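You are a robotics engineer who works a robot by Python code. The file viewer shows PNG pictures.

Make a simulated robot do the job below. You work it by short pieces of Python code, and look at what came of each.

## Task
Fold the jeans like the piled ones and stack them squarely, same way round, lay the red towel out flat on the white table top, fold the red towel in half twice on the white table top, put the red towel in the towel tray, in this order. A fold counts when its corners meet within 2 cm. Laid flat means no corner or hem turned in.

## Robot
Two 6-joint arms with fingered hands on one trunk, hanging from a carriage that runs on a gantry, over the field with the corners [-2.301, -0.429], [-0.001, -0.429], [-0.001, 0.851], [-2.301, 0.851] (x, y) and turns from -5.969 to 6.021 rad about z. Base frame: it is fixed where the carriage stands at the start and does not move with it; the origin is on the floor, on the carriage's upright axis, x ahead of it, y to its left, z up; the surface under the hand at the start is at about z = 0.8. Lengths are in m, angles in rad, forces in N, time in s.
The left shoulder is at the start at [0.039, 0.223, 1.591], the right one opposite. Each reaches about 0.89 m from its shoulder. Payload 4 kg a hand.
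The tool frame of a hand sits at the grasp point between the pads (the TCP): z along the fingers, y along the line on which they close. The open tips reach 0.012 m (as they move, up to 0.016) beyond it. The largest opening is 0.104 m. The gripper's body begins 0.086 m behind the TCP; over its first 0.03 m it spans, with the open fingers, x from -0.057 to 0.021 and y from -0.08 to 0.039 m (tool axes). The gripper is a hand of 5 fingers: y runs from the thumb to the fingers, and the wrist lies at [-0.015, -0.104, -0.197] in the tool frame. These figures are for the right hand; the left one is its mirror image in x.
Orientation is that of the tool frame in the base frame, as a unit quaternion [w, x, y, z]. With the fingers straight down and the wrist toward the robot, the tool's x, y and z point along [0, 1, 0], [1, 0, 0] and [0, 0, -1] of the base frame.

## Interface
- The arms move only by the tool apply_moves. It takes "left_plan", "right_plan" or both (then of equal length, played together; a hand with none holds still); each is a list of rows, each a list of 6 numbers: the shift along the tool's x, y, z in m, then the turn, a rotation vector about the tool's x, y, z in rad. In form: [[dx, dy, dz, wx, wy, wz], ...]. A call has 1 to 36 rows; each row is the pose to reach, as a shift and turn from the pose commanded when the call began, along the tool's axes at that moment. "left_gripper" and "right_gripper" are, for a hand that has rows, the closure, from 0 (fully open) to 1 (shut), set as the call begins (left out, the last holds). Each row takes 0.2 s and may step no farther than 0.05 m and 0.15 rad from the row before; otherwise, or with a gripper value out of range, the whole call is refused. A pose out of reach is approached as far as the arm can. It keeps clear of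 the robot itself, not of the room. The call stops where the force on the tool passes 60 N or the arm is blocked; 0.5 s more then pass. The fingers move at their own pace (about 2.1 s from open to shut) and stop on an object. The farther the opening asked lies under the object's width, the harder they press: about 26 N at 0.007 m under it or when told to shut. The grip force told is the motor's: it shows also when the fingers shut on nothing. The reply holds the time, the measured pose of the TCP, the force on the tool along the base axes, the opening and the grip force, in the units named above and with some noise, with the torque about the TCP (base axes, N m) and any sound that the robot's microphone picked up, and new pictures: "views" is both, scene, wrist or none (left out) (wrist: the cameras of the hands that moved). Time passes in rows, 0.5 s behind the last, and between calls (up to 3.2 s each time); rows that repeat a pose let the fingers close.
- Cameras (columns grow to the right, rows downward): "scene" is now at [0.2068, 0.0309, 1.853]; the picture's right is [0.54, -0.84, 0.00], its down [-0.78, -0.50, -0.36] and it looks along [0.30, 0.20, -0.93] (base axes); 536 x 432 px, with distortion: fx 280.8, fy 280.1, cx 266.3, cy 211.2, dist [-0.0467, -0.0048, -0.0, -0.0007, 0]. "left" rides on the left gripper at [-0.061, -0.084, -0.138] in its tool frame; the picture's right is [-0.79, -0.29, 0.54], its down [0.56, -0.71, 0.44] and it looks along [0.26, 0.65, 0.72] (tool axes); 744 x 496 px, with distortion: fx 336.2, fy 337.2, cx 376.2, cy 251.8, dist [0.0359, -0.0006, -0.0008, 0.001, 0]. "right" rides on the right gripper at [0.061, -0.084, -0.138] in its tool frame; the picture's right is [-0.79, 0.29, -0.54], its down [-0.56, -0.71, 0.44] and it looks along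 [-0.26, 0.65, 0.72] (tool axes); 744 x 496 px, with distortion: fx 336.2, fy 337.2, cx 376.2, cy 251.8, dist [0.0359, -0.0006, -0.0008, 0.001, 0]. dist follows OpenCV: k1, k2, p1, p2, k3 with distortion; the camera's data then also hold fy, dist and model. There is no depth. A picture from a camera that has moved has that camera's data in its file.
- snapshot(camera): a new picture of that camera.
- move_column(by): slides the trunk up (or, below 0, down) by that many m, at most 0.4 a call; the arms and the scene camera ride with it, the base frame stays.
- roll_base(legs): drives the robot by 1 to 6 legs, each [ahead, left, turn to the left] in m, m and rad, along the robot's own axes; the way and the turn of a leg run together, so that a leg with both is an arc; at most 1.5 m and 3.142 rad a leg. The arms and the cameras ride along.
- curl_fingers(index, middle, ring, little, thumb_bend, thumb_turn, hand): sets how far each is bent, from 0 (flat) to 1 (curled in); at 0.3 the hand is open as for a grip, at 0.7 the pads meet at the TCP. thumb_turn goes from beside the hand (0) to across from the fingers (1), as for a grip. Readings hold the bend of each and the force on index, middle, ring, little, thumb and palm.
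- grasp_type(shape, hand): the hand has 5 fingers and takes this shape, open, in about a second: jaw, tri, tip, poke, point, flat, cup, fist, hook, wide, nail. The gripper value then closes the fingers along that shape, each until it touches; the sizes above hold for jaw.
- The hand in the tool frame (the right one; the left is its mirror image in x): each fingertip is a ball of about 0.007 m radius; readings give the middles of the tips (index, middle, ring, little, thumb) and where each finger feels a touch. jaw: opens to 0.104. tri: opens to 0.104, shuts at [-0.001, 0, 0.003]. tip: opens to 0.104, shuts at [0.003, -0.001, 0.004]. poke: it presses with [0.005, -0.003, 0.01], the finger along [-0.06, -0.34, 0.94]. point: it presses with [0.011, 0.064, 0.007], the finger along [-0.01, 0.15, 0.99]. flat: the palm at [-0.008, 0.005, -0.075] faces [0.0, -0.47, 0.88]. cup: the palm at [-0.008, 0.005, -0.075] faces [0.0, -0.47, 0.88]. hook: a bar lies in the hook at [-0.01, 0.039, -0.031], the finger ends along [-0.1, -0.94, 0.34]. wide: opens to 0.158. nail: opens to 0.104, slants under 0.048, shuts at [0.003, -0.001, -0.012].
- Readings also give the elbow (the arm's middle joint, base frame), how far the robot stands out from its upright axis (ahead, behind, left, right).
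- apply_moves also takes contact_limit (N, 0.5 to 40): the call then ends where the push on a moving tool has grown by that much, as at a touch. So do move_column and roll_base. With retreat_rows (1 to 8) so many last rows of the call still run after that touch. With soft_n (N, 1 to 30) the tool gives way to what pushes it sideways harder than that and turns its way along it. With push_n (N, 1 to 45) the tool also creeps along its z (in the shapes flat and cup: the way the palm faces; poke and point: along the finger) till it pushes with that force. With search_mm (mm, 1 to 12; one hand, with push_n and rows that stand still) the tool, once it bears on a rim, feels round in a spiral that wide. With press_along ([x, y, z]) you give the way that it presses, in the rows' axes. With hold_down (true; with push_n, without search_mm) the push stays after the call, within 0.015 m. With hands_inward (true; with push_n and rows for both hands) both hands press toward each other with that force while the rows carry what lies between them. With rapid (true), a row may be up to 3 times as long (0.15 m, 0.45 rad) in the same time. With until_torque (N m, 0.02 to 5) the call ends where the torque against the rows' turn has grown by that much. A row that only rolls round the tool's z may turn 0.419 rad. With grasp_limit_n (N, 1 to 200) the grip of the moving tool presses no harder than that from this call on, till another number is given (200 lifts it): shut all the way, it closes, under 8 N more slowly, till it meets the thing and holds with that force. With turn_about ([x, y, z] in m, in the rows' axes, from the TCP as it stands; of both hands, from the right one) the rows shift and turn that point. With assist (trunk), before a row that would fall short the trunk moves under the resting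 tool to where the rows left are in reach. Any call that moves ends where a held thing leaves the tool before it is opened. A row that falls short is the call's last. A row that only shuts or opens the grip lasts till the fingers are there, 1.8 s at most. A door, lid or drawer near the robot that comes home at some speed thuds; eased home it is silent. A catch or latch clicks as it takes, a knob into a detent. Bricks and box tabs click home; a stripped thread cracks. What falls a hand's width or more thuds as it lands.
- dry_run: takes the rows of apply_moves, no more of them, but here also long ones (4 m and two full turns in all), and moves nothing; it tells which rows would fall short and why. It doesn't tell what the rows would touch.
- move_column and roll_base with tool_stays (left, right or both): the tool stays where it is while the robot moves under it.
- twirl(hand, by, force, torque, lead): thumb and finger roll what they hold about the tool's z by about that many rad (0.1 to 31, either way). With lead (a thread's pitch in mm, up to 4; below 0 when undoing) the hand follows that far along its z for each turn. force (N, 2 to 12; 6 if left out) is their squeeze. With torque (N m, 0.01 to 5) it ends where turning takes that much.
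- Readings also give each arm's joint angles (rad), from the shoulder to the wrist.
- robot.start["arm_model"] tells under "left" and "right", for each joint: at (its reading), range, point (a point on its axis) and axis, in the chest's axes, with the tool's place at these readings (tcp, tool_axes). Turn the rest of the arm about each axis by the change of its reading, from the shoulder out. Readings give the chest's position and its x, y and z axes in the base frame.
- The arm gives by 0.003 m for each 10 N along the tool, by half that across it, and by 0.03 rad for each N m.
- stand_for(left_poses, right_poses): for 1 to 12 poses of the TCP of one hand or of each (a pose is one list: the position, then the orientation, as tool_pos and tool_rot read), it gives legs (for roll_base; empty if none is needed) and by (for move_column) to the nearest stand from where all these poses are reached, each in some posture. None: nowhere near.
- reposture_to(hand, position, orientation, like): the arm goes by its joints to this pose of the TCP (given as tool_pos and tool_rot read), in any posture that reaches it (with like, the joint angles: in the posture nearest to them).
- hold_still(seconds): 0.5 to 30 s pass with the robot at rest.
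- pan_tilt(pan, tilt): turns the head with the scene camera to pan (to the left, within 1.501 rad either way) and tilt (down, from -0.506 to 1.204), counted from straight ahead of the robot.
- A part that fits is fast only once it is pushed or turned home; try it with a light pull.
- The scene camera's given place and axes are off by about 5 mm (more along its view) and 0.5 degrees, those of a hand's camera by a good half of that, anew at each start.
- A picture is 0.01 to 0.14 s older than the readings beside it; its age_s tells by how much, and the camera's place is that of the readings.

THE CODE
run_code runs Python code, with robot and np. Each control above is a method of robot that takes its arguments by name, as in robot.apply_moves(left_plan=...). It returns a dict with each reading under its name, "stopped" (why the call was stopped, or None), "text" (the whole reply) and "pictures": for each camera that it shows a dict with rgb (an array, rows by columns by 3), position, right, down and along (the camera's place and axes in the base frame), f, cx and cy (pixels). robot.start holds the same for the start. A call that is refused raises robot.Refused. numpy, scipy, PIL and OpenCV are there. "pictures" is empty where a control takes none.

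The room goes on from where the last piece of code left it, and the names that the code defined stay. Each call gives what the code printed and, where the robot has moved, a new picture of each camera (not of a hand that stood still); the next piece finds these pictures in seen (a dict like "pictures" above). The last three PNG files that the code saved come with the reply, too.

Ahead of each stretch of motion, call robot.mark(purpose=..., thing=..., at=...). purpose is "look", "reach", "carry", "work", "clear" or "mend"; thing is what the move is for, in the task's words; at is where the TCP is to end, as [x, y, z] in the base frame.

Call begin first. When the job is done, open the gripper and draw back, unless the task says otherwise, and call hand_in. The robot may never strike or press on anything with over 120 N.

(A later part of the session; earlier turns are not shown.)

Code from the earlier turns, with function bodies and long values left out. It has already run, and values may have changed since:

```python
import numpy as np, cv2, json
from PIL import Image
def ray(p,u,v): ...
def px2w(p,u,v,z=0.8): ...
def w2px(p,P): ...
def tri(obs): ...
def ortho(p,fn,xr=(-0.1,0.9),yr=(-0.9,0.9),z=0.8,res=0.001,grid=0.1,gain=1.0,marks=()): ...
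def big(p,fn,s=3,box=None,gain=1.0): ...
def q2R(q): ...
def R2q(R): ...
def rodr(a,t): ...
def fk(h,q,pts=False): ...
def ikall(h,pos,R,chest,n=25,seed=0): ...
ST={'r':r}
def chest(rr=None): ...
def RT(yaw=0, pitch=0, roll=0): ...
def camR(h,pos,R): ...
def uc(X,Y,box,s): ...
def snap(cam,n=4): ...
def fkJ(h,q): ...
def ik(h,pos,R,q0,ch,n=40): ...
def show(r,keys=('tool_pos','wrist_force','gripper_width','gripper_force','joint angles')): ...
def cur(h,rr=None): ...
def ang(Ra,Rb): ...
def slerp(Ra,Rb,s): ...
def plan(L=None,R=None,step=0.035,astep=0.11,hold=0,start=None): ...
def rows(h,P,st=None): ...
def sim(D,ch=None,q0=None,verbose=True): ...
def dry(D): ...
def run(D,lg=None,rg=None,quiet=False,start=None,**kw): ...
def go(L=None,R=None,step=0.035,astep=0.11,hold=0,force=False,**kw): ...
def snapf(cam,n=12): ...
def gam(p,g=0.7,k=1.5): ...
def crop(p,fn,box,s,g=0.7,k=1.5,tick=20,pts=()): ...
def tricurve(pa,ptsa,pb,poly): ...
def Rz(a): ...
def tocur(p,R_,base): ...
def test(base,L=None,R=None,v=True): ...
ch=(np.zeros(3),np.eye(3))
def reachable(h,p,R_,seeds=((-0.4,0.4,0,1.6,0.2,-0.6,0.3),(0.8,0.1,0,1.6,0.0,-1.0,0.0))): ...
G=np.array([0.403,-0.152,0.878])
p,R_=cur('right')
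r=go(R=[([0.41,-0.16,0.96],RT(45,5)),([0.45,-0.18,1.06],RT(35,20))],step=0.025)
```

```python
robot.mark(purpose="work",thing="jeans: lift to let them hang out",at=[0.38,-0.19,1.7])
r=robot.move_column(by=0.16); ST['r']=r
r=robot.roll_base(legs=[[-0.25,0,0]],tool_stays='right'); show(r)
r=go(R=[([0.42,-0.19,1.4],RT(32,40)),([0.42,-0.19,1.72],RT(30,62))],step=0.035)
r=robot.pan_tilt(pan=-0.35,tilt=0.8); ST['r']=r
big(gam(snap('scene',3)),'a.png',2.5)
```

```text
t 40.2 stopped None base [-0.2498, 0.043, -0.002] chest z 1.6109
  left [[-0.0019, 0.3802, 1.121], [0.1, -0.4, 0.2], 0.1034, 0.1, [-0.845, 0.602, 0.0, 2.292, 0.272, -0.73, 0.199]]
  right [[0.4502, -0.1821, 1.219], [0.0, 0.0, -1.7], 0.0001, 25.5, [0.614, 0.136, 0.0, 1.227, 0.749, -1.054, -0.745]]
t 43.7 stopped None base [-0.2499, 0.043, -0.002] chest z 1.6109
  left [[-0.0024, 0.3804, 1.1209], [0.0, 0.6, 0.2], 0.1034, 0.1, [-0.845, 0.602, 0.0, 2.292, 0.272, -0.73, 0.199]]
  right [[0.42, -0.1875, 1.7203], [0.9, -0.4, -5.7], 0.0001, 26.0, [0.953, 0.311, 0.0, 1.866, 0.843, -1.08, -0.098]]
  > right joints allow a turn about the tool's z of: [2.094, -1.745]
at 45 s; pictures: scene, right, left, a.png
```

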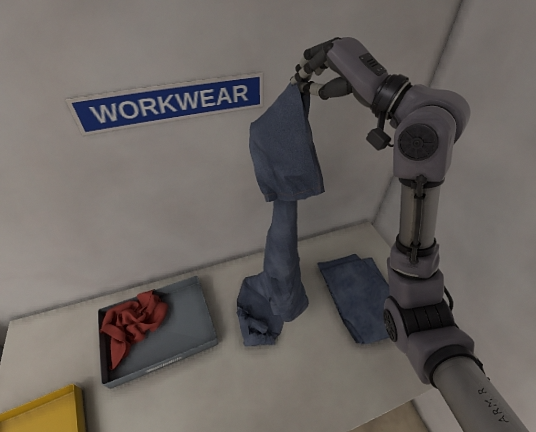

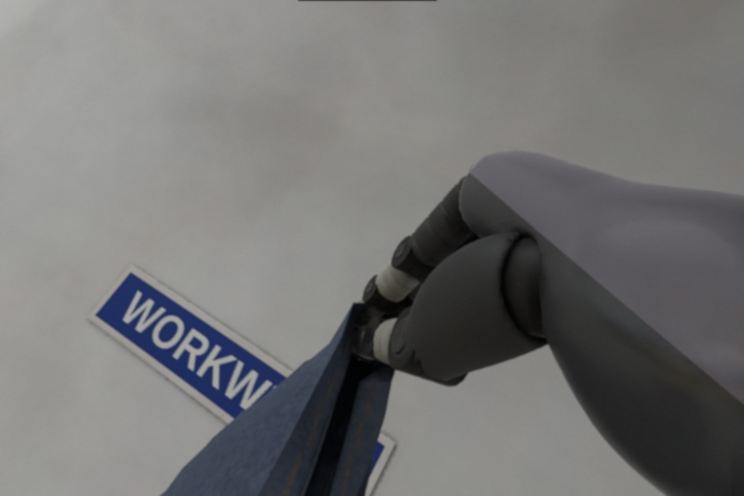

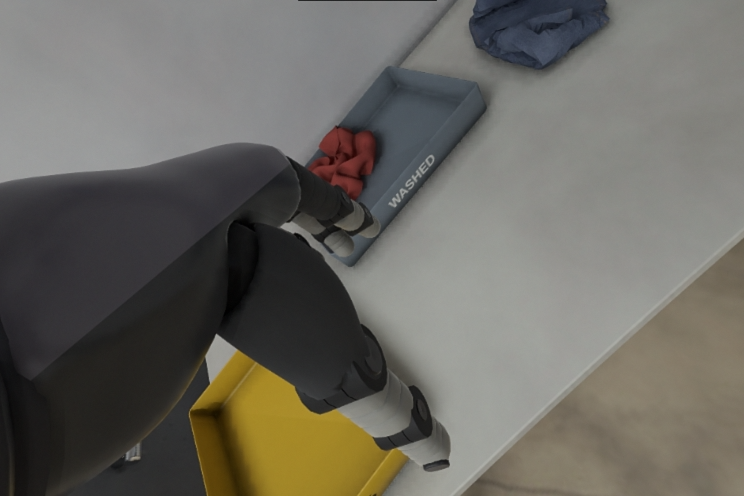

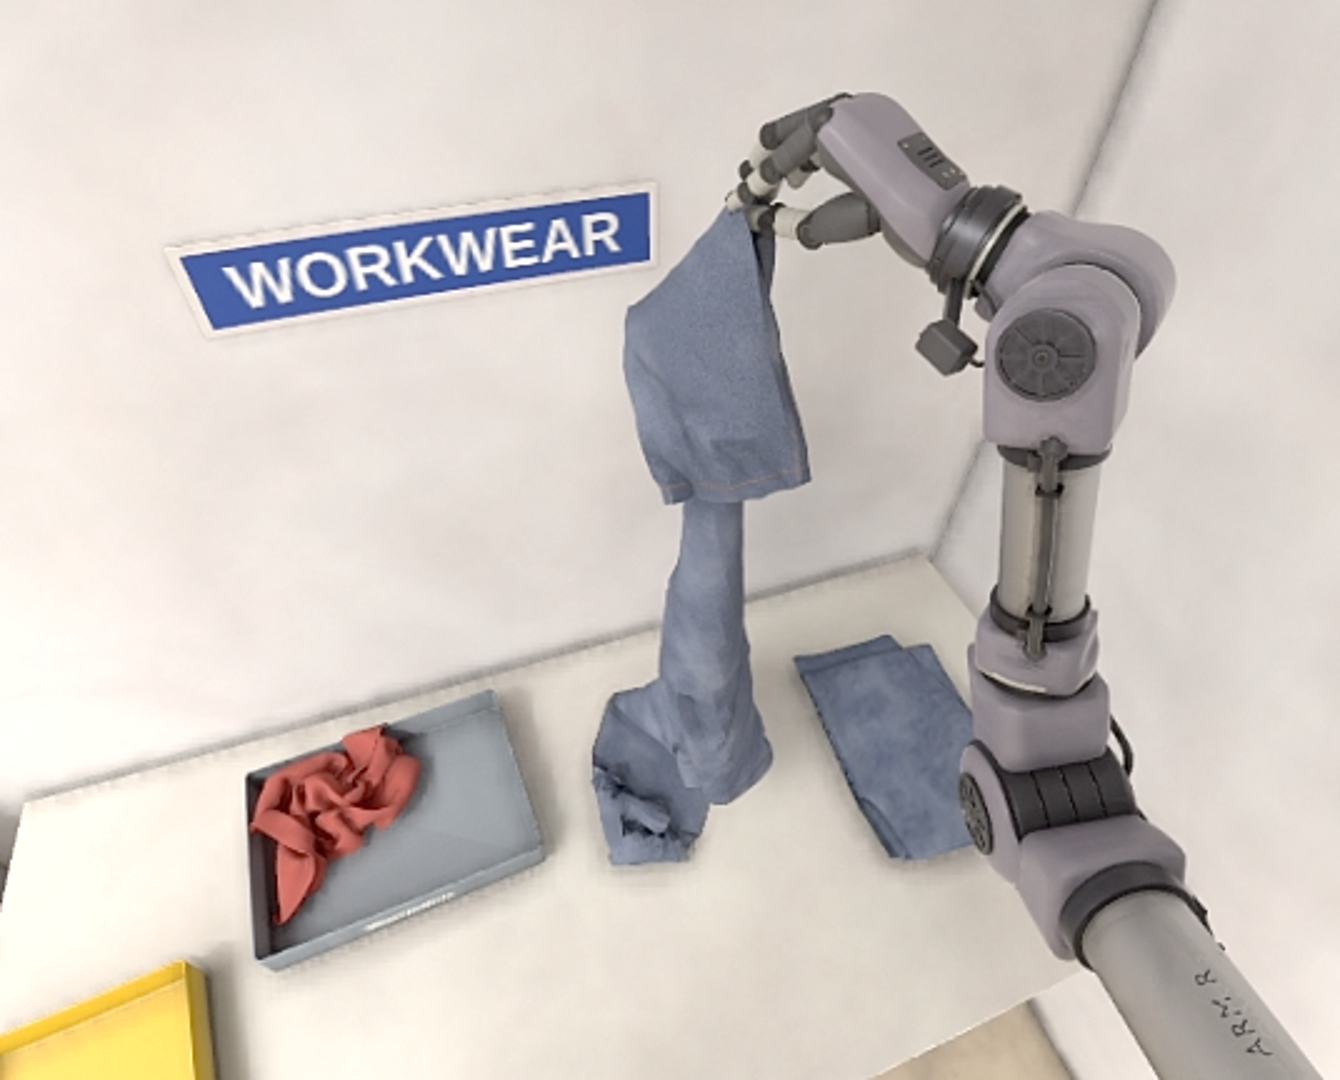

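```python
S4=snap('scene',8)
A=crop(S4,None,(235,70,345,215),7,tick=10); B=crop(S4,None,(225,205,325,355),7,tick=10)
def side(ims,fn):
    I=Image.new('RGB',(sum(i.width for i in ims),max(i.height for i in ims))); x=0
    for i in ims: I.paste(i,(x,0)); x+=i.width
    I.save(fn)
side([A,B],'a.png')
def px2plane(p,u,v,n,d0):
    d=ray(p,u,v);o=np.array(p['position']);n=np.array(n,float); return o+d*(d0-o@n)/(d@n)
for uv in ((323,192),(267,201),(251,124),(290,321),(308,305),(297,205),(274,205)):
    print(uv,px2plane(S4,*uv,[1,0,0],0.40))
```

```text
(323, 192) [ 0.4   -0.272  1.462]
(267, 201) [ 0.4   -0.133  1.479]
(251, 124) [ 0.4   -0.104  1.667]
(290, 321) [ 0.4   -0.236  0.756]
(308, 305) [ 0.4   -0.306  0.852]
(297, 205) [ 0.4   -0.207  1.441]
(274, 205) [ 0.4   -0.149  1.461]
at 48 s; pictures: a.png
```

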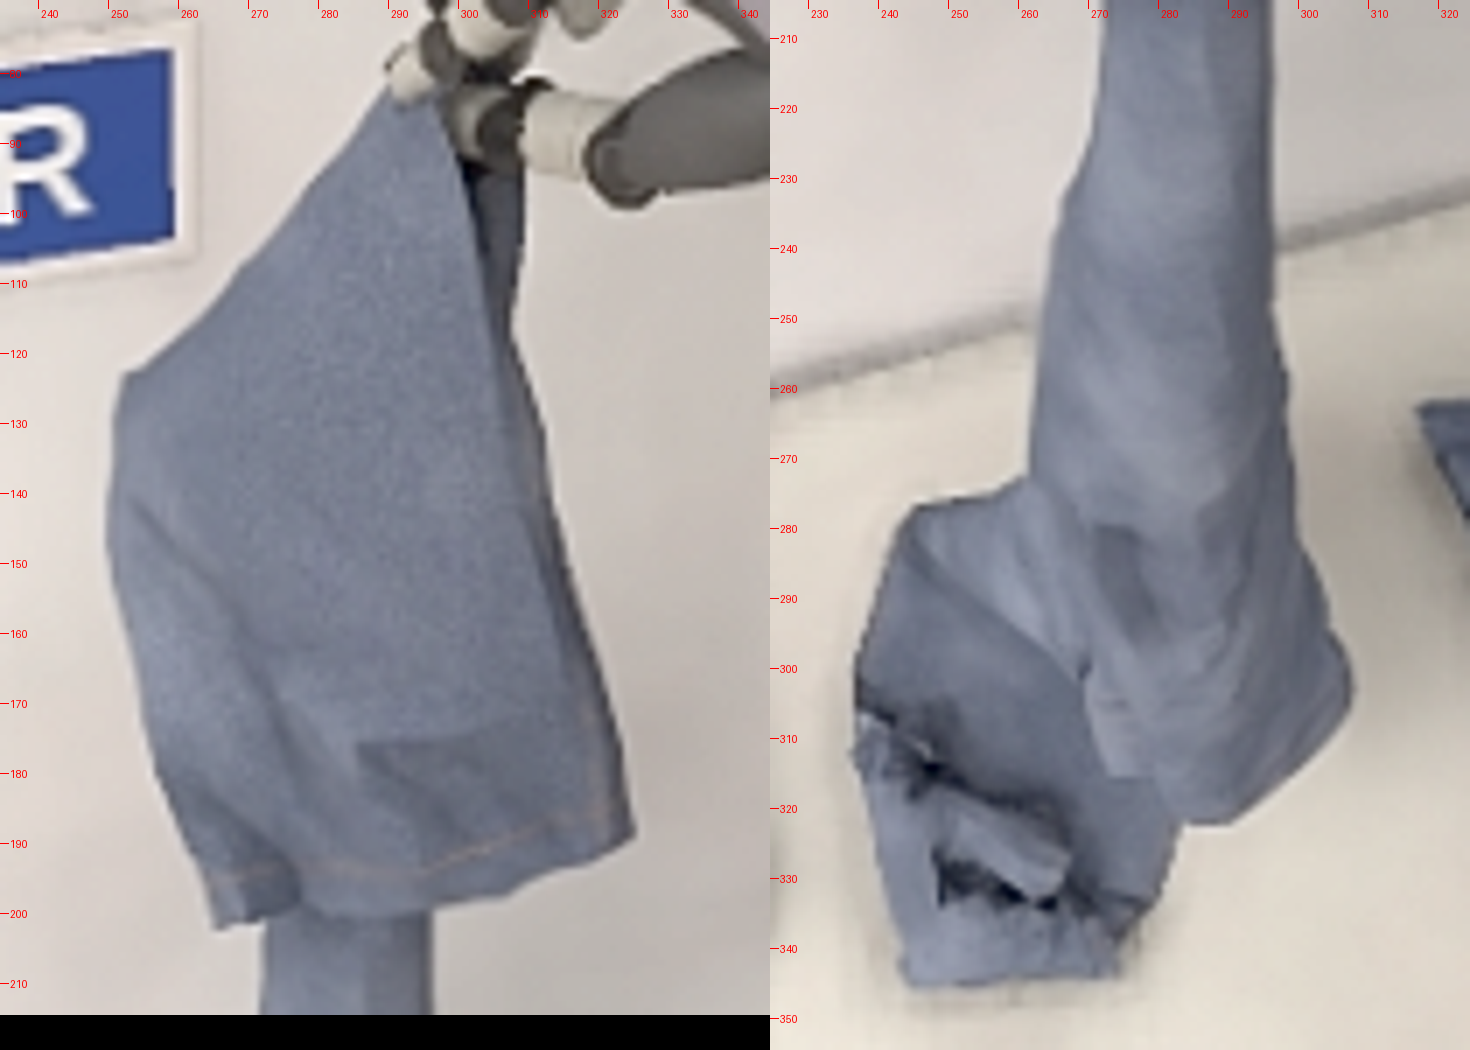

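```python
pr,Rr=cur('right')
print(test((-0.25,-0.12,0,1.611),R=[(pr,Rr)]))
pos=[0.13,-0.04,0.98]; RL=RT(-25,20)
print(test((-0.25,-0.12,0,1.611),L=[(pos,RL)]))
print(w2px(camR('left',pos,RL),[[0.35,-0.2,0.95],[0.35,-0.3,0.95],[0.4,-0.1,0.82],[0.4,-0.2,1.15]]).round())
```

```text
sim right n 4 maxdq 0.15 end [ 0.97 -0.29  0.    1.87  0.33 -1.2  -0.24] min|q5| 1.13 bad []
   every row is in reach
True
 sim left n 7 maxdq 0.29 end [-0.33 -0.28  0.    1.62  0.58 -0.5  -1.05] min|q5| 0.50 bad []
   left hand would fall short: row 5, 6, 7 (row 5: the arm would meet the robot's body; short by 0.004 m and 0.0 rad; another posture of the arm reaches the last pose; with assist the robot looks for a place from which the rows are in reach)
False
[[408. 157.]
 [464.  99.]
 [396. 275.]
 [275.   2.]]
at 52 s; pictures: scene
```

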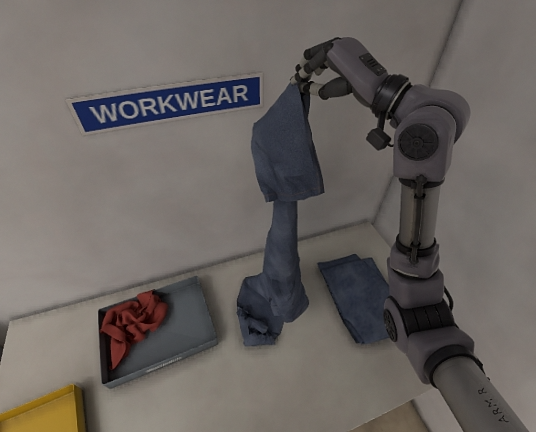

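```python
pos=[0.15,-0.02,0.97]; RL=RT(-42,25)
ok=test((-0.25,-0.12,0,1.611),L=[(pos,RL)])
print(w2px(camR('left',pos,RL),[[0.35,-0.2,0.95],[0.35,-0.3,0.95],[0.4,-0.1,0.82],[0.4,-0.2,1.15]]).round())
if ok:
    robot.mark(purpose="reach",thing="waistband of the jeans",at=pos)
    r=robot.roll_base(legs=[[0,-0.163,0]],tool_stays='right'); ST['r']=r
    r=go(L=[(pos,RL)])
    HL=snap('left',4); S5=snap('scene',4)
    crop(HL,'a.png',(200,0,600,400),3)
```

```text
sim left n 7 maxdq 0.32 end [-0.2  -0.05  0.    1.51  1.07 -0.71 -1.4 ] min|q5| 0.71 bad []
   every row is in reach
[[380. 192.]
 [421. 144.]
 [376. 317.]
 [247.  63.]]
t 58.2 stopped None base [-0.2493, -0.1163, 0.005] chest z 1.6115
  left [[0.1504, -0.0226, 0.9709], [-0.2, 0.0, 0.2], 0.1034, 0.1, [-0.197, -0.077, 0.0, 1.51, 1.04, -0.707, -1.398]]
  right [[0.419, -0.1881, 1.7202], [-0.7, -0.3, -5.3], 0.0001, 25.9, [0.976, -0.267, 0.0, 1.869, 0.346, -1.194, -0.234]]
  > left joints allow a turn about the tool's z of: [1.92, -0.349]
at 58 s; pictures: scene, left, a.png
```

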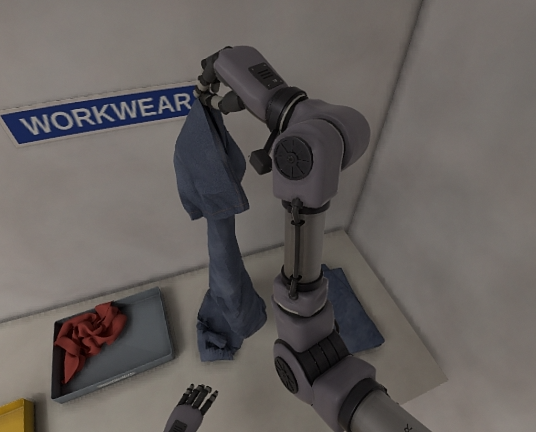

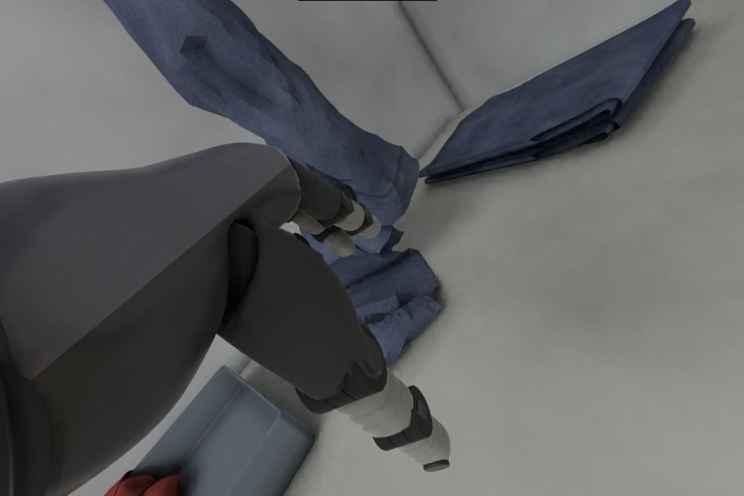

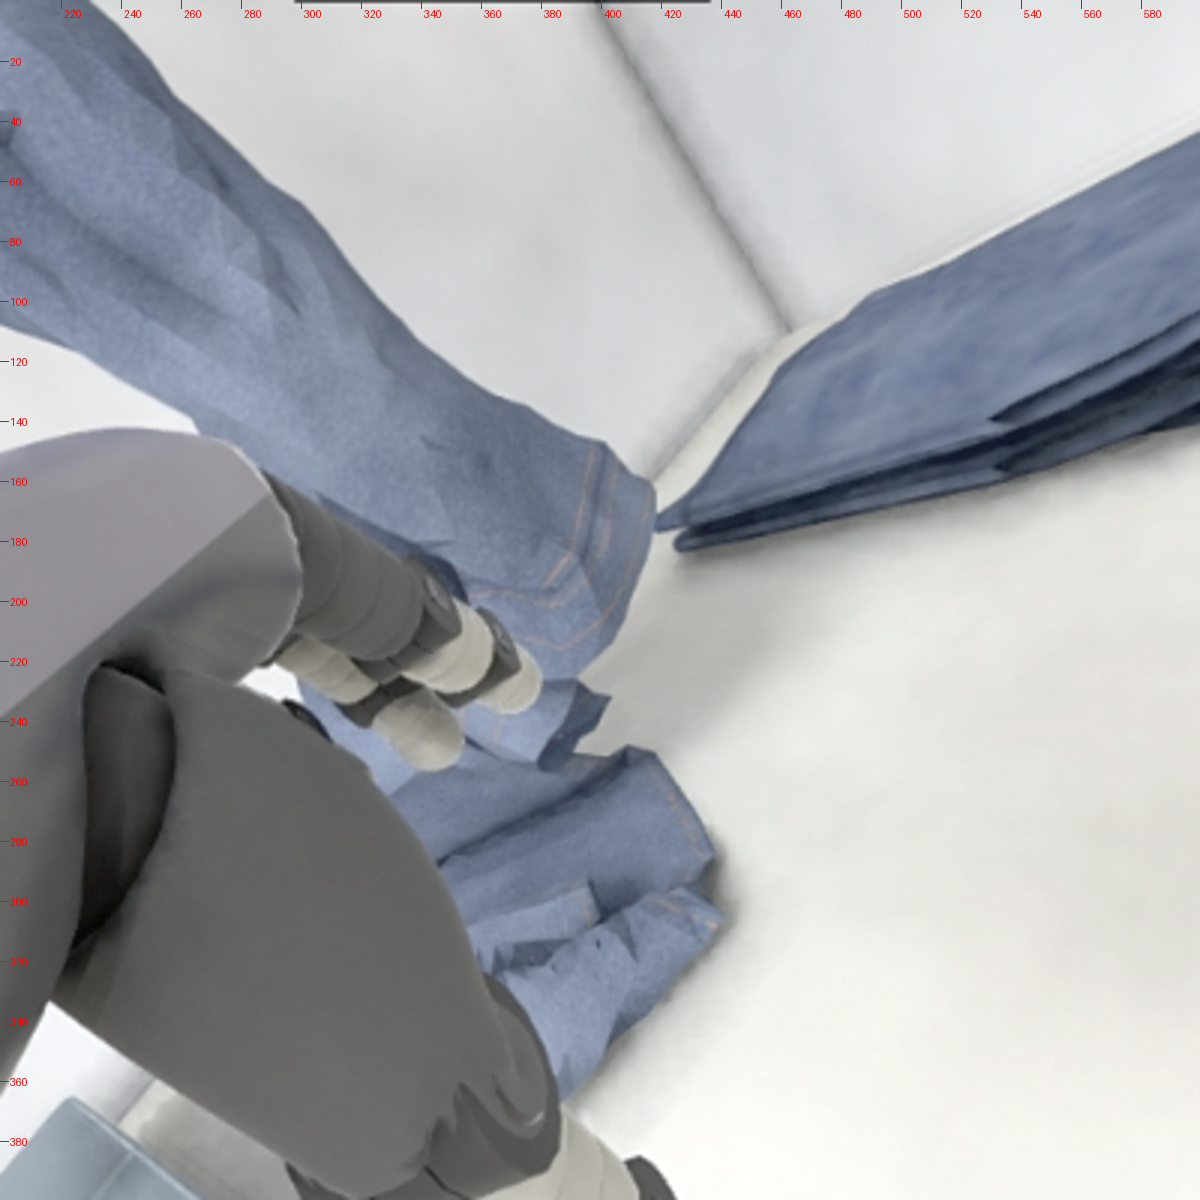

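```python
S5=snap('scene',10); HL=snap('left',8)
A=crop(S5,None,(190,275,275,365),10,tick=10,k=1.9); B=crop(HL,None,(330,120,440,270),6,tick=10,k=1.8)
side([A,B],'a.png')
```

```text
at 59 s; pictures: a.png
```

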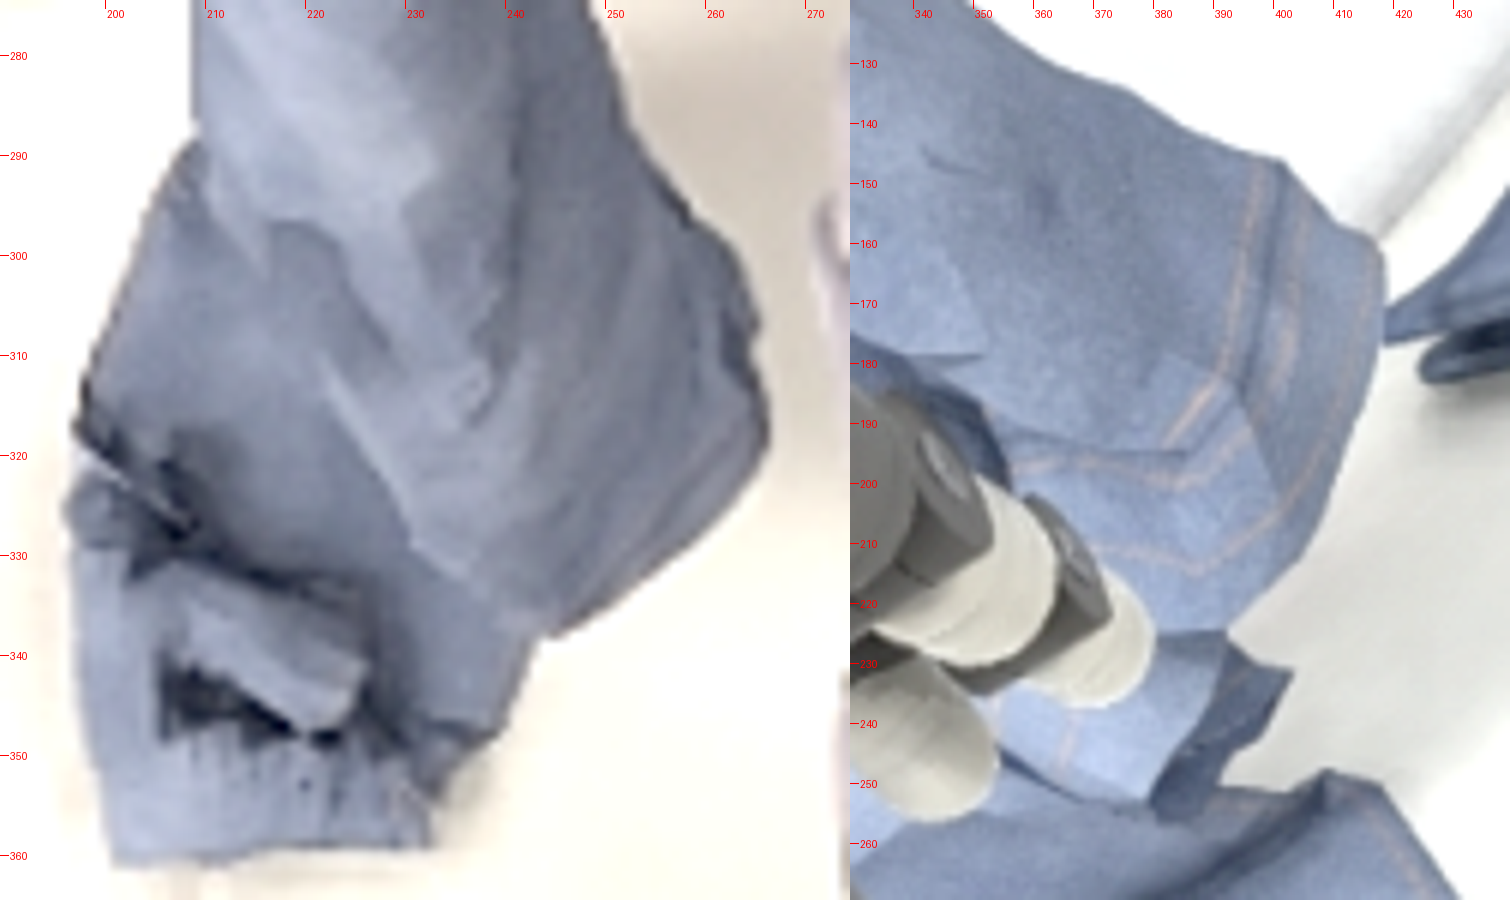

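```python
print(tri([(S5,266,318),(HL,418,162)]),tri([(S5,244,338),(HL,405,212)]),tri([(S5,244,338),(HL,392,225)]),tri([(S5,231,329),(HL,356,200)]))
print(tri([(S5,266,318),(S4,307.5,304)]),tri([(S5,244,338),(S4,289,322)]))
print(tricurve(HL,[(418,162),(416,185),(405,212),(392,225),(401,147)],S5,[(262,299),(265,306),(266,318),(258,329),(244,338),(231,329)]))
print('hem',tri([(S4,324.5,188.5),(S5,248,208)]),tri([(S4,265.5,202),(S5,190,220)]))
```

```text
(array([ 0.372, -0.286,  0.932]), [0.005571768597182318, 0.005571768597182281]) (array([ 0.338, -0.194,  0.915]), [0.005730556856267767, 0.005730556856267691]) (array([ 0.347, -0.186,  0.91 ]), [0.005181251959725021, 0.00518125195972514]) (array([ 0.361, -0.162,  0.966]), [0.008380682881494137, 0.008380682881494109])
(array([ 0.376, -0.283,  0.928]), [0.0015762291771785094, 0.0015762291771784609]) (array([ 0.33 , -0.188,  0.947]), [0.0007202769038551599, 0.000720276903855229])
[[ 0.372 -0.286  0.932  0.006]
 [ 0.371 -0.266  0.91   0.   ]
 [ 0.349 -0.209  0.908  0.   ]
 [ 0.353 -0.183  0.909  0.   ]
 [ 0.364 -0.278  0.965  0.   ]]
hem (array([ 0.346, -0.236,  1.528]), [6.376770341533145e-05, 6.376770341556035e-05]) (array([ 0.396, -0.127,  1.483]), [0.0011598120906681927, 0.0011598120906681476])
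at 59 s; pictures: none, as the robot has not moved
```

```python
robot.mark(purpose="work",thing="jeans: lay the hip down with the waistband free",at=[0.2,-0.29,1.25])
r=go(L=[([0.13,0.05,1.02],RT(-35,15)),([0.11,0.14,1.08],RT(-25,5)),([0.1,0.2,1.12],RT(-15,0))],
     R=[([0.45,-0.27,1.63],RT(25,55)),([0.33,-0.30,1.48],RT(20,42)),([0.2,-0.30,1.27],RT(15,25))],step=0.03)
r=robot.pan_tilt(pan=0.0,tilt=1.1); ST['r']=r
S=snap('scene',4); crop(S,'a.png',(200,130,400,330),5,k=1.8)
```

```text
sim left n 19 maxdq 0.13 end [-0.42  0.36  0.    2.16  0.38 -1.07 -0.07] min|q5| 0.72 bad []
 sim right n 19 maxdq 0.08 end [-0.17 -0.24  0.    2.37  0.16 -1.17 -0.41] min|q5| 1.14 bad []
NOT RUN: right hand would fall short: row 17, 18, 19 (row 17: the arm would meet the robot's body; short by 0.004 m and 0.0 rad; the last pose is in reach with the trunk moved by -0.05 m; with assist the robot looks for a place from which the rows are in reach)
left fingertips at the last pose, as now bent (base frame): [[0.155, 0.177, 1.116], [0.162, 0.197, 1.115], [0.167, 0.217, 1.119], [0.17, 0.241, 1.137], [0.045, 0.218, 1.117]]
right fingertips at the last pose, as now bent (base frame): [[0.203, -0.292, 1.268], [0.208, -0.308, 1.268], [0.207, -0.324, 1.27], [0.208, -0.342, 1.282], [0.194, -0.303, 1.263]]
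at 60 s; pictures: scene, a.png
```

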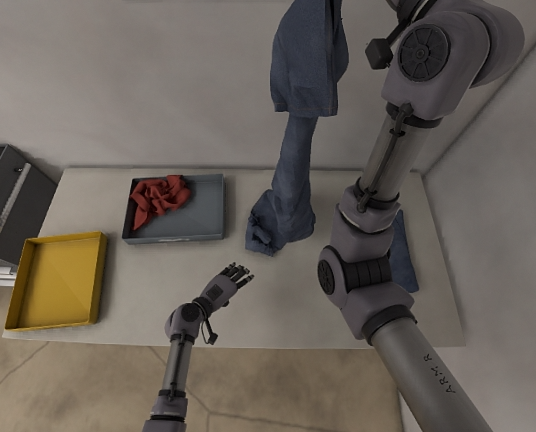

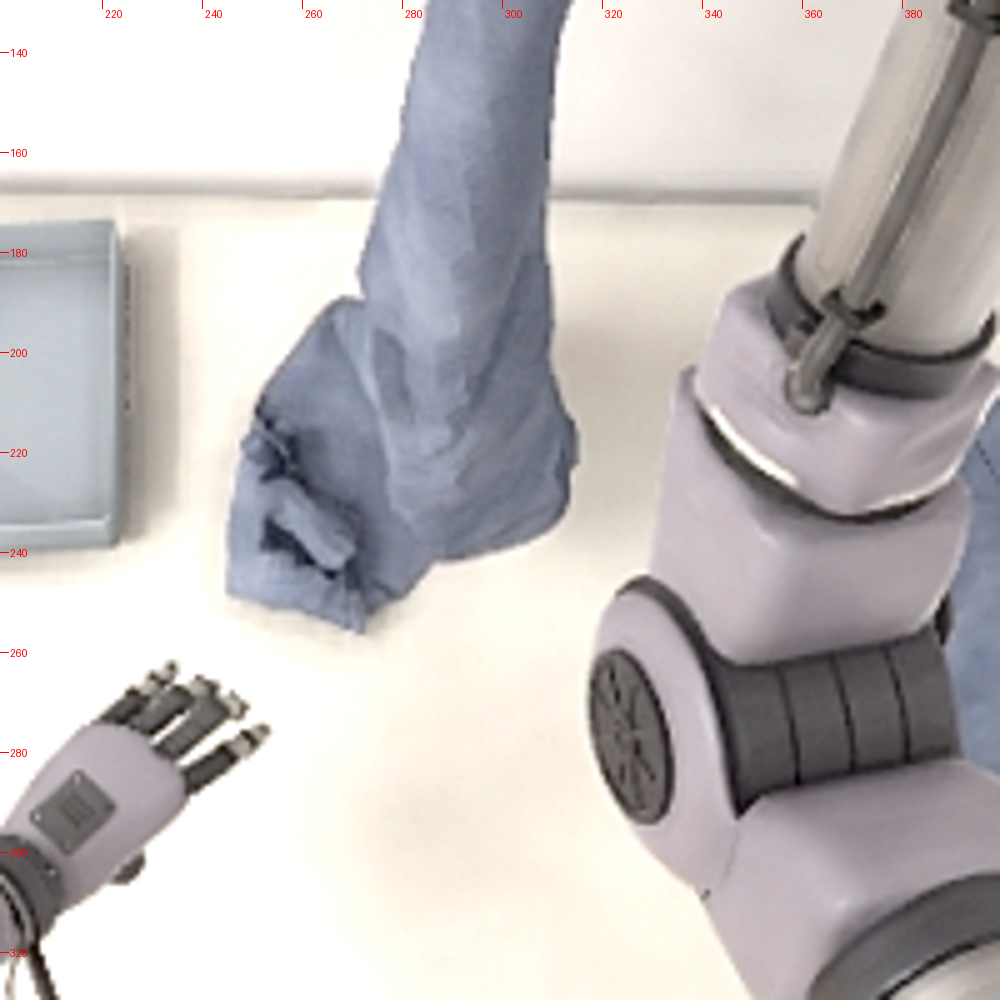

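```python
class NotRun(Exception): pass
def go(L=None,R=None,step=0.035,astep=0.11,hold=0,force=False,**kw):
    D=plan(L,R,step,astep,hold); ok,_=sim(D,verbose=False); d=dry(D)
    if not force and not d.startswith('every row is in reach'):
        sim(D); raise NotRun(d.split('\n')[0][:500])
    if not ok: sim(D)
    return run(D,**kw)
W=[([0.41,-0.16,1.6],RT(25,52)),([0.38,-0.08,1.44],RT(30,42)),([0.31,0.02,1.25],RT(32,25)),([0.24,0.07,1.04],RT(35,10))]
ok=test((-0.25,0.25,0,1.611),R=[cur('right')]+W)
if ok:
    robot.mark(purpose="work",thing="jeans: lay the hip down with the waistband free",at=[0.24,0.07,1.04])
    r=robot.roll_base(legs=[[0,0.366,0]],tool_stays='right'); show(r)
    r=go(R=W,step=0.03)
    S=snap('scene',4); ortho(S,'a.png',xr=(0.0,0.75),yr=(-0.55,0.3),z=0.83,res=0.0008,gain=2.0)
```

```text
sim right n 23 maxdq 0.18 end [ 0.01 -0.02  0.    1.59  0.52 -0.96 -0.78] min|q5| 0.82 bad []
   every row is in reach
t 67.7 stopped None base [-0.2548, 0.2553, 0.004] chest z 1.6116
  left [[0.1505, 0.3484, 0.9709], [-0.7, 1.1, 0.4], 0.1034, 0.1, [-0.197, -0.075, 0.0, 1.508, 1.04, -0.707, -1.396]]
  right [[0.4193, -0.1835, 1.7191], [-0.7, 0.0, -5.2], 0.0001, 25.7, [1.019, 0.815, 0.0, 1.459, 1.55, -0.942, -0.463]]
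t 74.0 stopped None base [-0.2548, 0.2553, 0.004] chest z 1.6116
  left [[0.1509, 0.3483, 0.971], [-0.6, -0.1, -0.2], 0.1034, 0.2, [-0.197, -0.075, 0.0, 1.508, 1.04, -0.707, -1.395]]
  right [[0.2412, 0.0701, 1.0409], [-0.4, 0.9, -1.5], 0.0001, 26.0, [0.021, 0.003, 0.0, 1.587, 0.543, -0.958, -0.773]]
  > right joints allow a turn about the tool's z of: [0.698, -2.443]
at 74 s; pictures: scene, right, left, a.png
```

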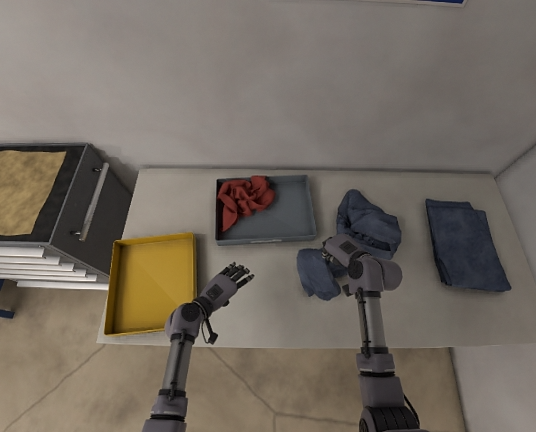

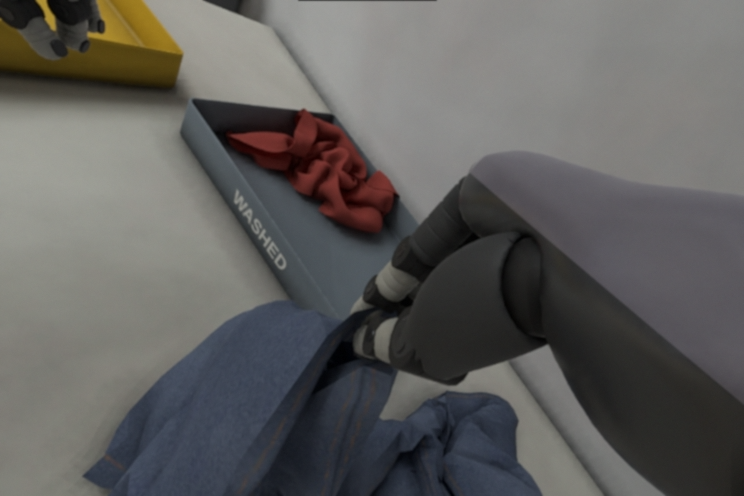

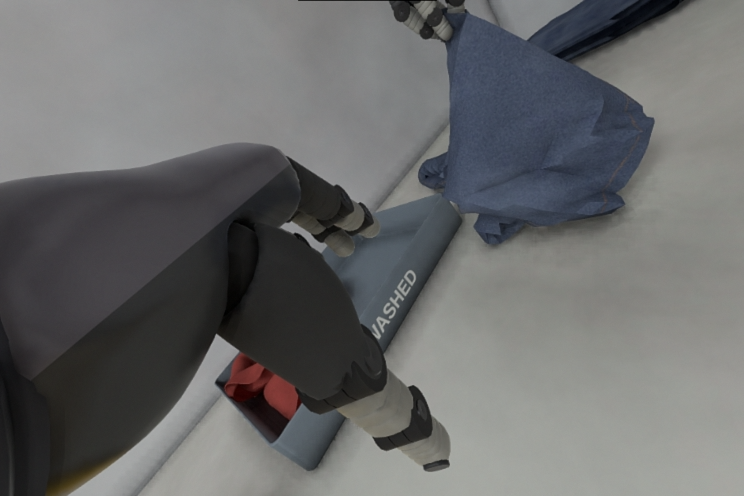

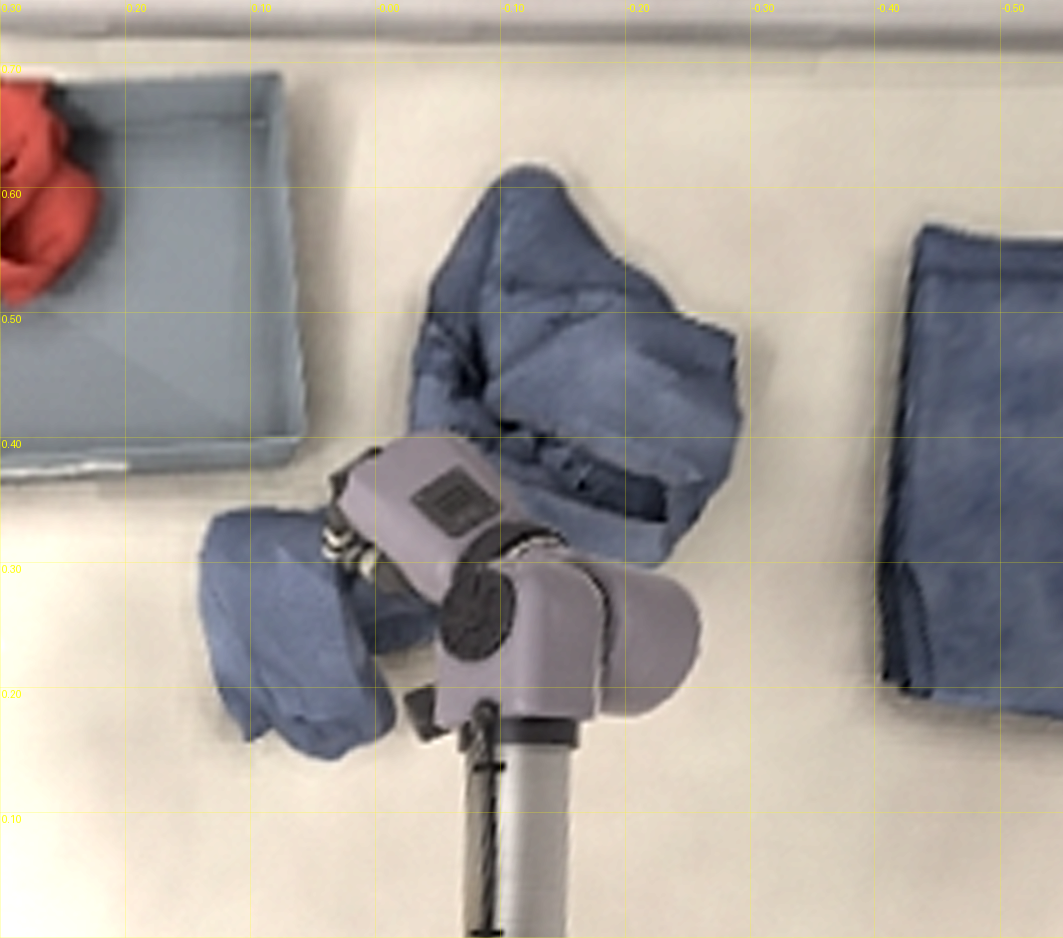

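```python
robot.mark(purpose="carry",thing="jeans leg",at=[0.24,0.07,0.88])
r=robot.move_column(by=-0.16,tool_stays='left'); show(r)
robot.mark(purpose="clear",thing="jeans leg",at=[0.22,0.03,1.0])
p,R_=cur('right')
r=go(R=[(p,R_)],hold=3,rg=0.3,quiet=True)
r=go(L=[([0.12,0.52,1.02],RT(-20,5))],R=[([0.22,0.02,1.0],RT(35,5))],step=0.03)
robot.mark(purpose="reach",thing="waistband of the jeans",at=[0.36,-0.31,1.0])
r=robot.roll_base(legs=[[0.15,-0.33,0]]); show(r)
HR=snap('right',5); S=snap('scene',5)
crop(HR,'a.png',(0,100,460,496),3); ortho(S,'b.png',xr=(0.1,0.7),yr=(-0.45,0.2),z=0.83,res=0.0008,gain=2.0)
```

```text
t 76.8 stopped None base [-0.2548, 0.2553, 0.004] chest z 1.4771
  left [[0.1496, 0.3466, 0.9721], [-0.8, -0.1, 0.3], 0.1034, 0.2, [-0.307, -0.18, 0.0, 2.011, 0.691, -0.99, -1.028]]
  right [[0.2413, 0.0703, 0.9073], [0.0, -1.1, 0.2], 0.0001, 26.5, [0.023, 0.002, 0.0, 1.587, 0.539, -0.96, -0.771]]
  > left hand out of reach, approached as far as the arm can: row 1
t 80.3 stopped None base [-0.2548, 0.2553, 0.004] chest z 1.4771
  left [[0.1185, 0.5223, 1.0196], [0.1, -0.2, 0.0], 0.1034, 0.1, [-0.358, 0.222, 0.0, 2.25, 0.37, -1.161, -0.216]]
  right [[0.2205, 0.0205, 1.0007], [-0.5, -0.2, -0.1], 0.0735, 0.2, [-0.007, 0.136, 0.0, 1.915, 0.522, -1.271, -0.552]]
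  > left joints allow a turn about the tool's z of: [1.571, -0.698]
  > right joints allow a turn about the tool's z of: [0.873, -1.396]
t 82.8 stopped None base [-0.1003, -0.0741, 0.005] chest z 1.4769
  left [[0.2716, 0.1914, 1.0191], [0.2, -0.5, -0.6], 0.1034, 0.0, [-0.356, 0.216, 0.0, 2.248, 0.368, -1.161, -0.222]]
  right [[0.3716, -0.3094, 1.0008], [-0.1, -0.5, 0.4], 0.0735, 0.1, [-0.007, 0.136, 0.0, 1.915, 0.522, -1.271, -0.552]]
at 83 s; pictures: scene, right, left, a.png, b.png
```

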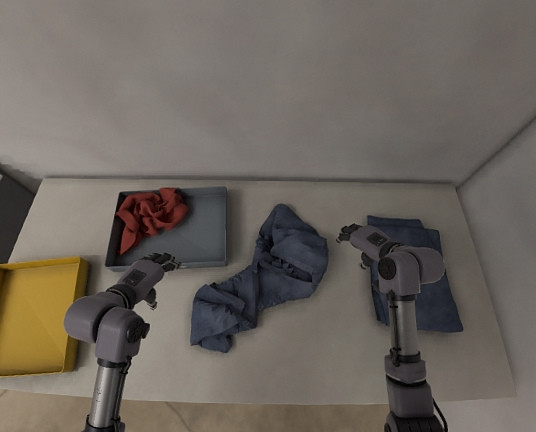

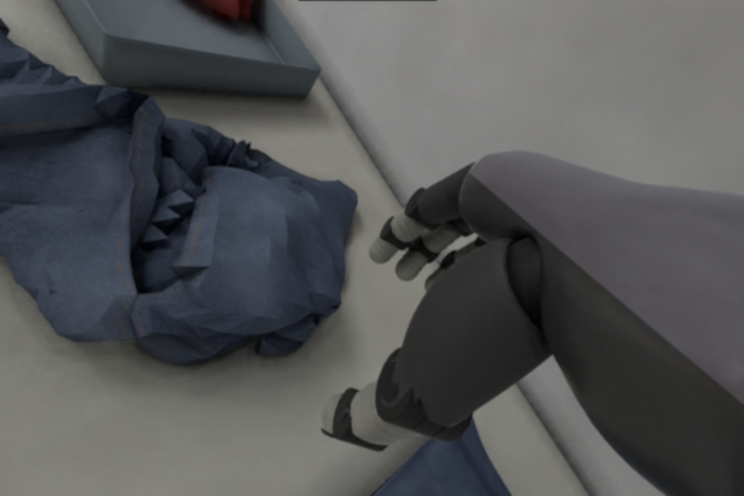

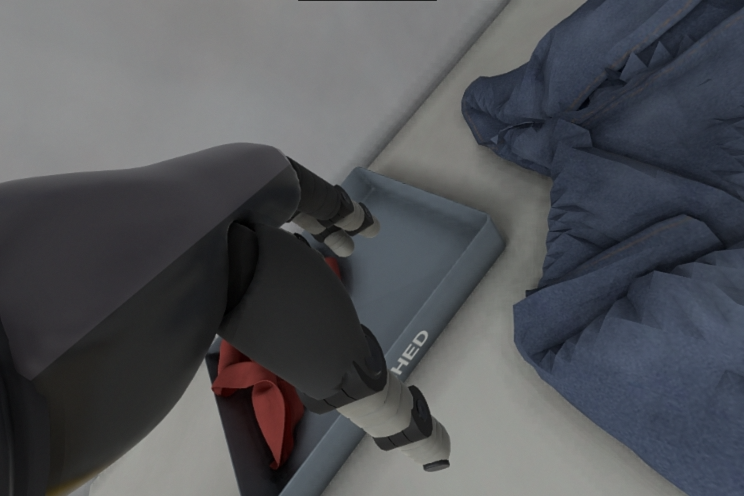

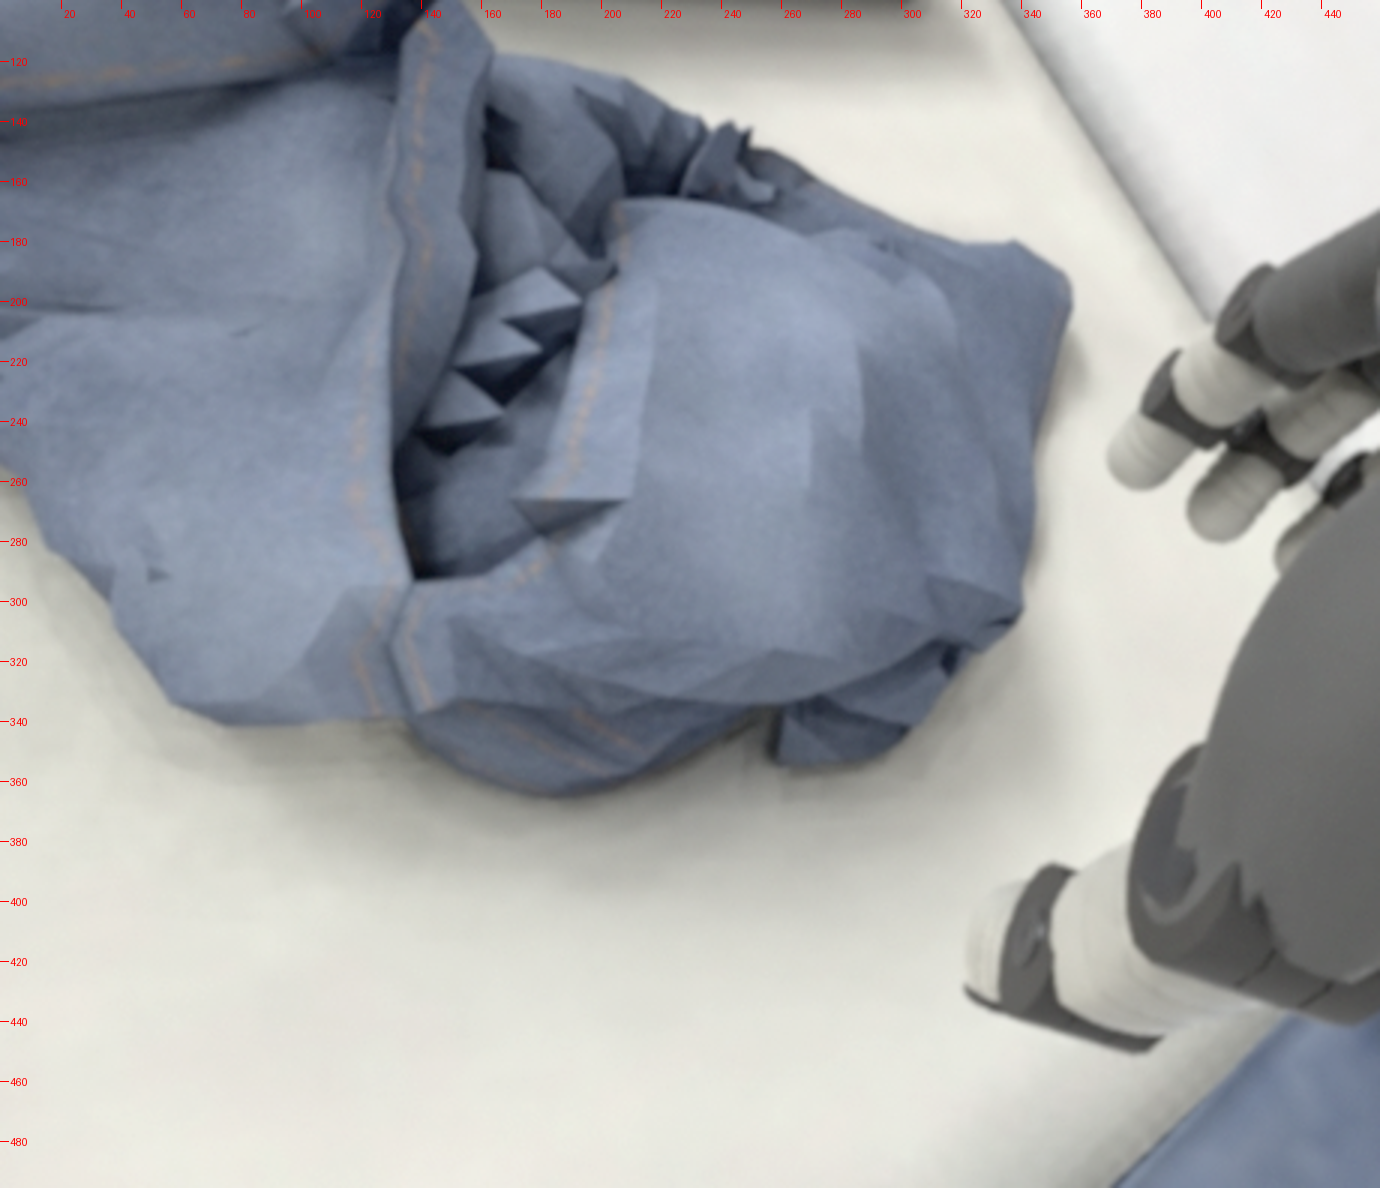

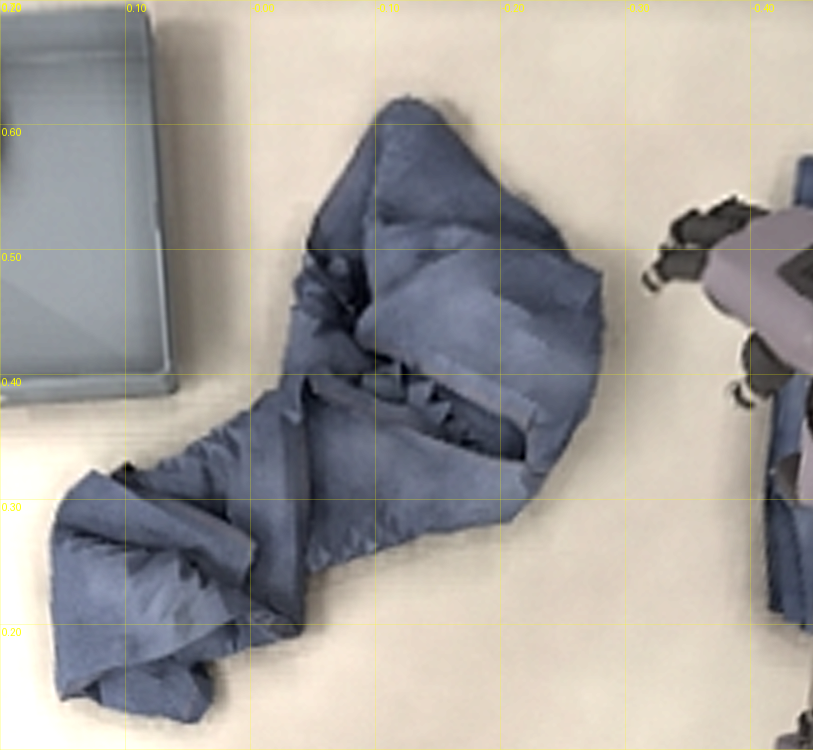

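```python
HL=snap('left',3)
e=w2px(S,[0.262,-0.003,0.83]); e2=w2px(S,[0.322,0.125,0.83])
print(tri([(S,*e),(HL,715,240)]),tri([(S,*e2),(HL,516,305)]))
G=np.array([0.285,0.065,0.842])
W=[([0.28,0.08,0.93],RT(-35)),(G,RT(-35))]
print(test((-0.1003,-0.0741,0.005,1.477),L=W+[([0.28,0.12,1.0],RT(-30,8)),([0.36,0.22,1.15],RT(-25,25)),([0.40,0.28,1.25],RT(-25,35))]))
```

```text
(array([ 0.248, -0.005,  0.837]), [0.013140364473527318, 0.013140364473527353]) (array([0.317, 0.121, 0.839]), [0.003741018280974412, 0.003741018280974259])
 sim left n 15 maxdq 0.73 end [-0.44  1.33  0.    2.11  0.11 -0.11  1.07] min|q5| 0.11 bad []
   left hand would fall short: row 3, 4 (row 3: the arm would meet the robot's body; short by 0.006 m and 0.017 rad; another posture of the arm reaches the last pose; with assist the robot looks for a place from which the rows are in reach)
False
at 83 s; pictures: scene
```

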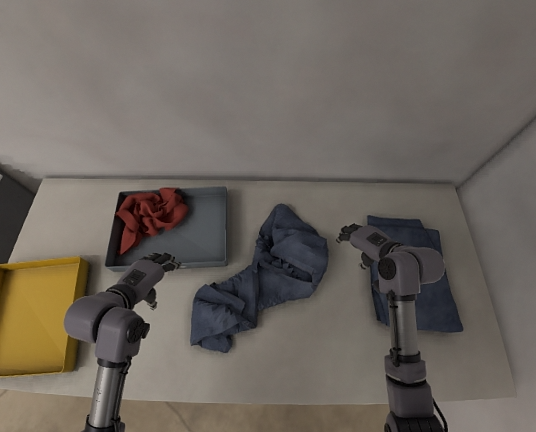

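```python
G=np.array([0.28,0.085,0.822]); Rg=RT(-42,4)
robot.mark(purpose="reach",thing="jeans leg",at=G.tolist())
r=go(L=[([0.275,0.11,0.92],Rg),(G+[0,0,0.03],Rg)],lg=0.2,quiet=True)
r=go(L=[(G,Rg)],step=0.015,contact_limit=8,quiet=True)
r=go(L=[cur('left')],hold=4,lg=1.0)
robot.mark(purpose="work",thing="jeans: draw the leg off the waist",at=[0.30,0.36,1.12])
r=go(L=[([0.28,0.13,0.95],RT(-38,6)),([0.29,0.25,1.07],RT(-32,15)),([0.30,0.36,1.12],RT(-28,15))],step=0.03)
HR=snap('right',5); S=snap('scene',5)
crop(HR,'a.png',(0,100,460,496),3)
```

```text
t 87.8 stopped None base [-0.1001, -0.0745, 0.005] chest z 1.4769
  left [[0.2812, 0.0858, 0.8211], [-1.0, 0.6, 2.3], 0.0504, 0.0, [-0.164, -0.066, 0.0, 1.548, 0.529, -0.906, -0.998]]
  right [[0.3717, -0.3095, 1.0007], [-0.1, 0.6, 0.1], 0.0735, 0.1, [-0.007, 0.136, 0.0, 1.915, 0.522, -1.271, -0.552]]
  > left joints allow a turn about the tool's z of: [2.443, -0.349]
 sim left n 15 maxdq 1.47 end [-0.72  1.4   0.    1.71 -0.73  0.23  1.83] min|q5| 0.10 bad [(12, 0.008), (13, 0.037), (14, 0.05)]
Traceback (most recent call last):
  File "code32", line 8, in <module>
    r=go(L=[([0.28,0.13,0.95],RT(-38,6)),([0.29,0.25,1.07],RT(-32,15)),([0.30,0.36,1.12],RT(-28,15))],step=0.03)
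  File "code29", line 6, in go
    sim(D); raise NotRun(d.split('\n')[0][:500])
            ^^^^^^^^^^^^^^^^^^^^^^^^^^^^^^^^^^^^
NotRun: left hand would fall short: row 13, 14, 15 (row 13: the arm can't take that pose from this posture; short by 0.007 m and 0.0 rad; the last pose is in reach with the trunk moved by 0.05 m; with assist the robot looks for a place from which the rows are in reach)
at 88 s; pictures: scene, left
```

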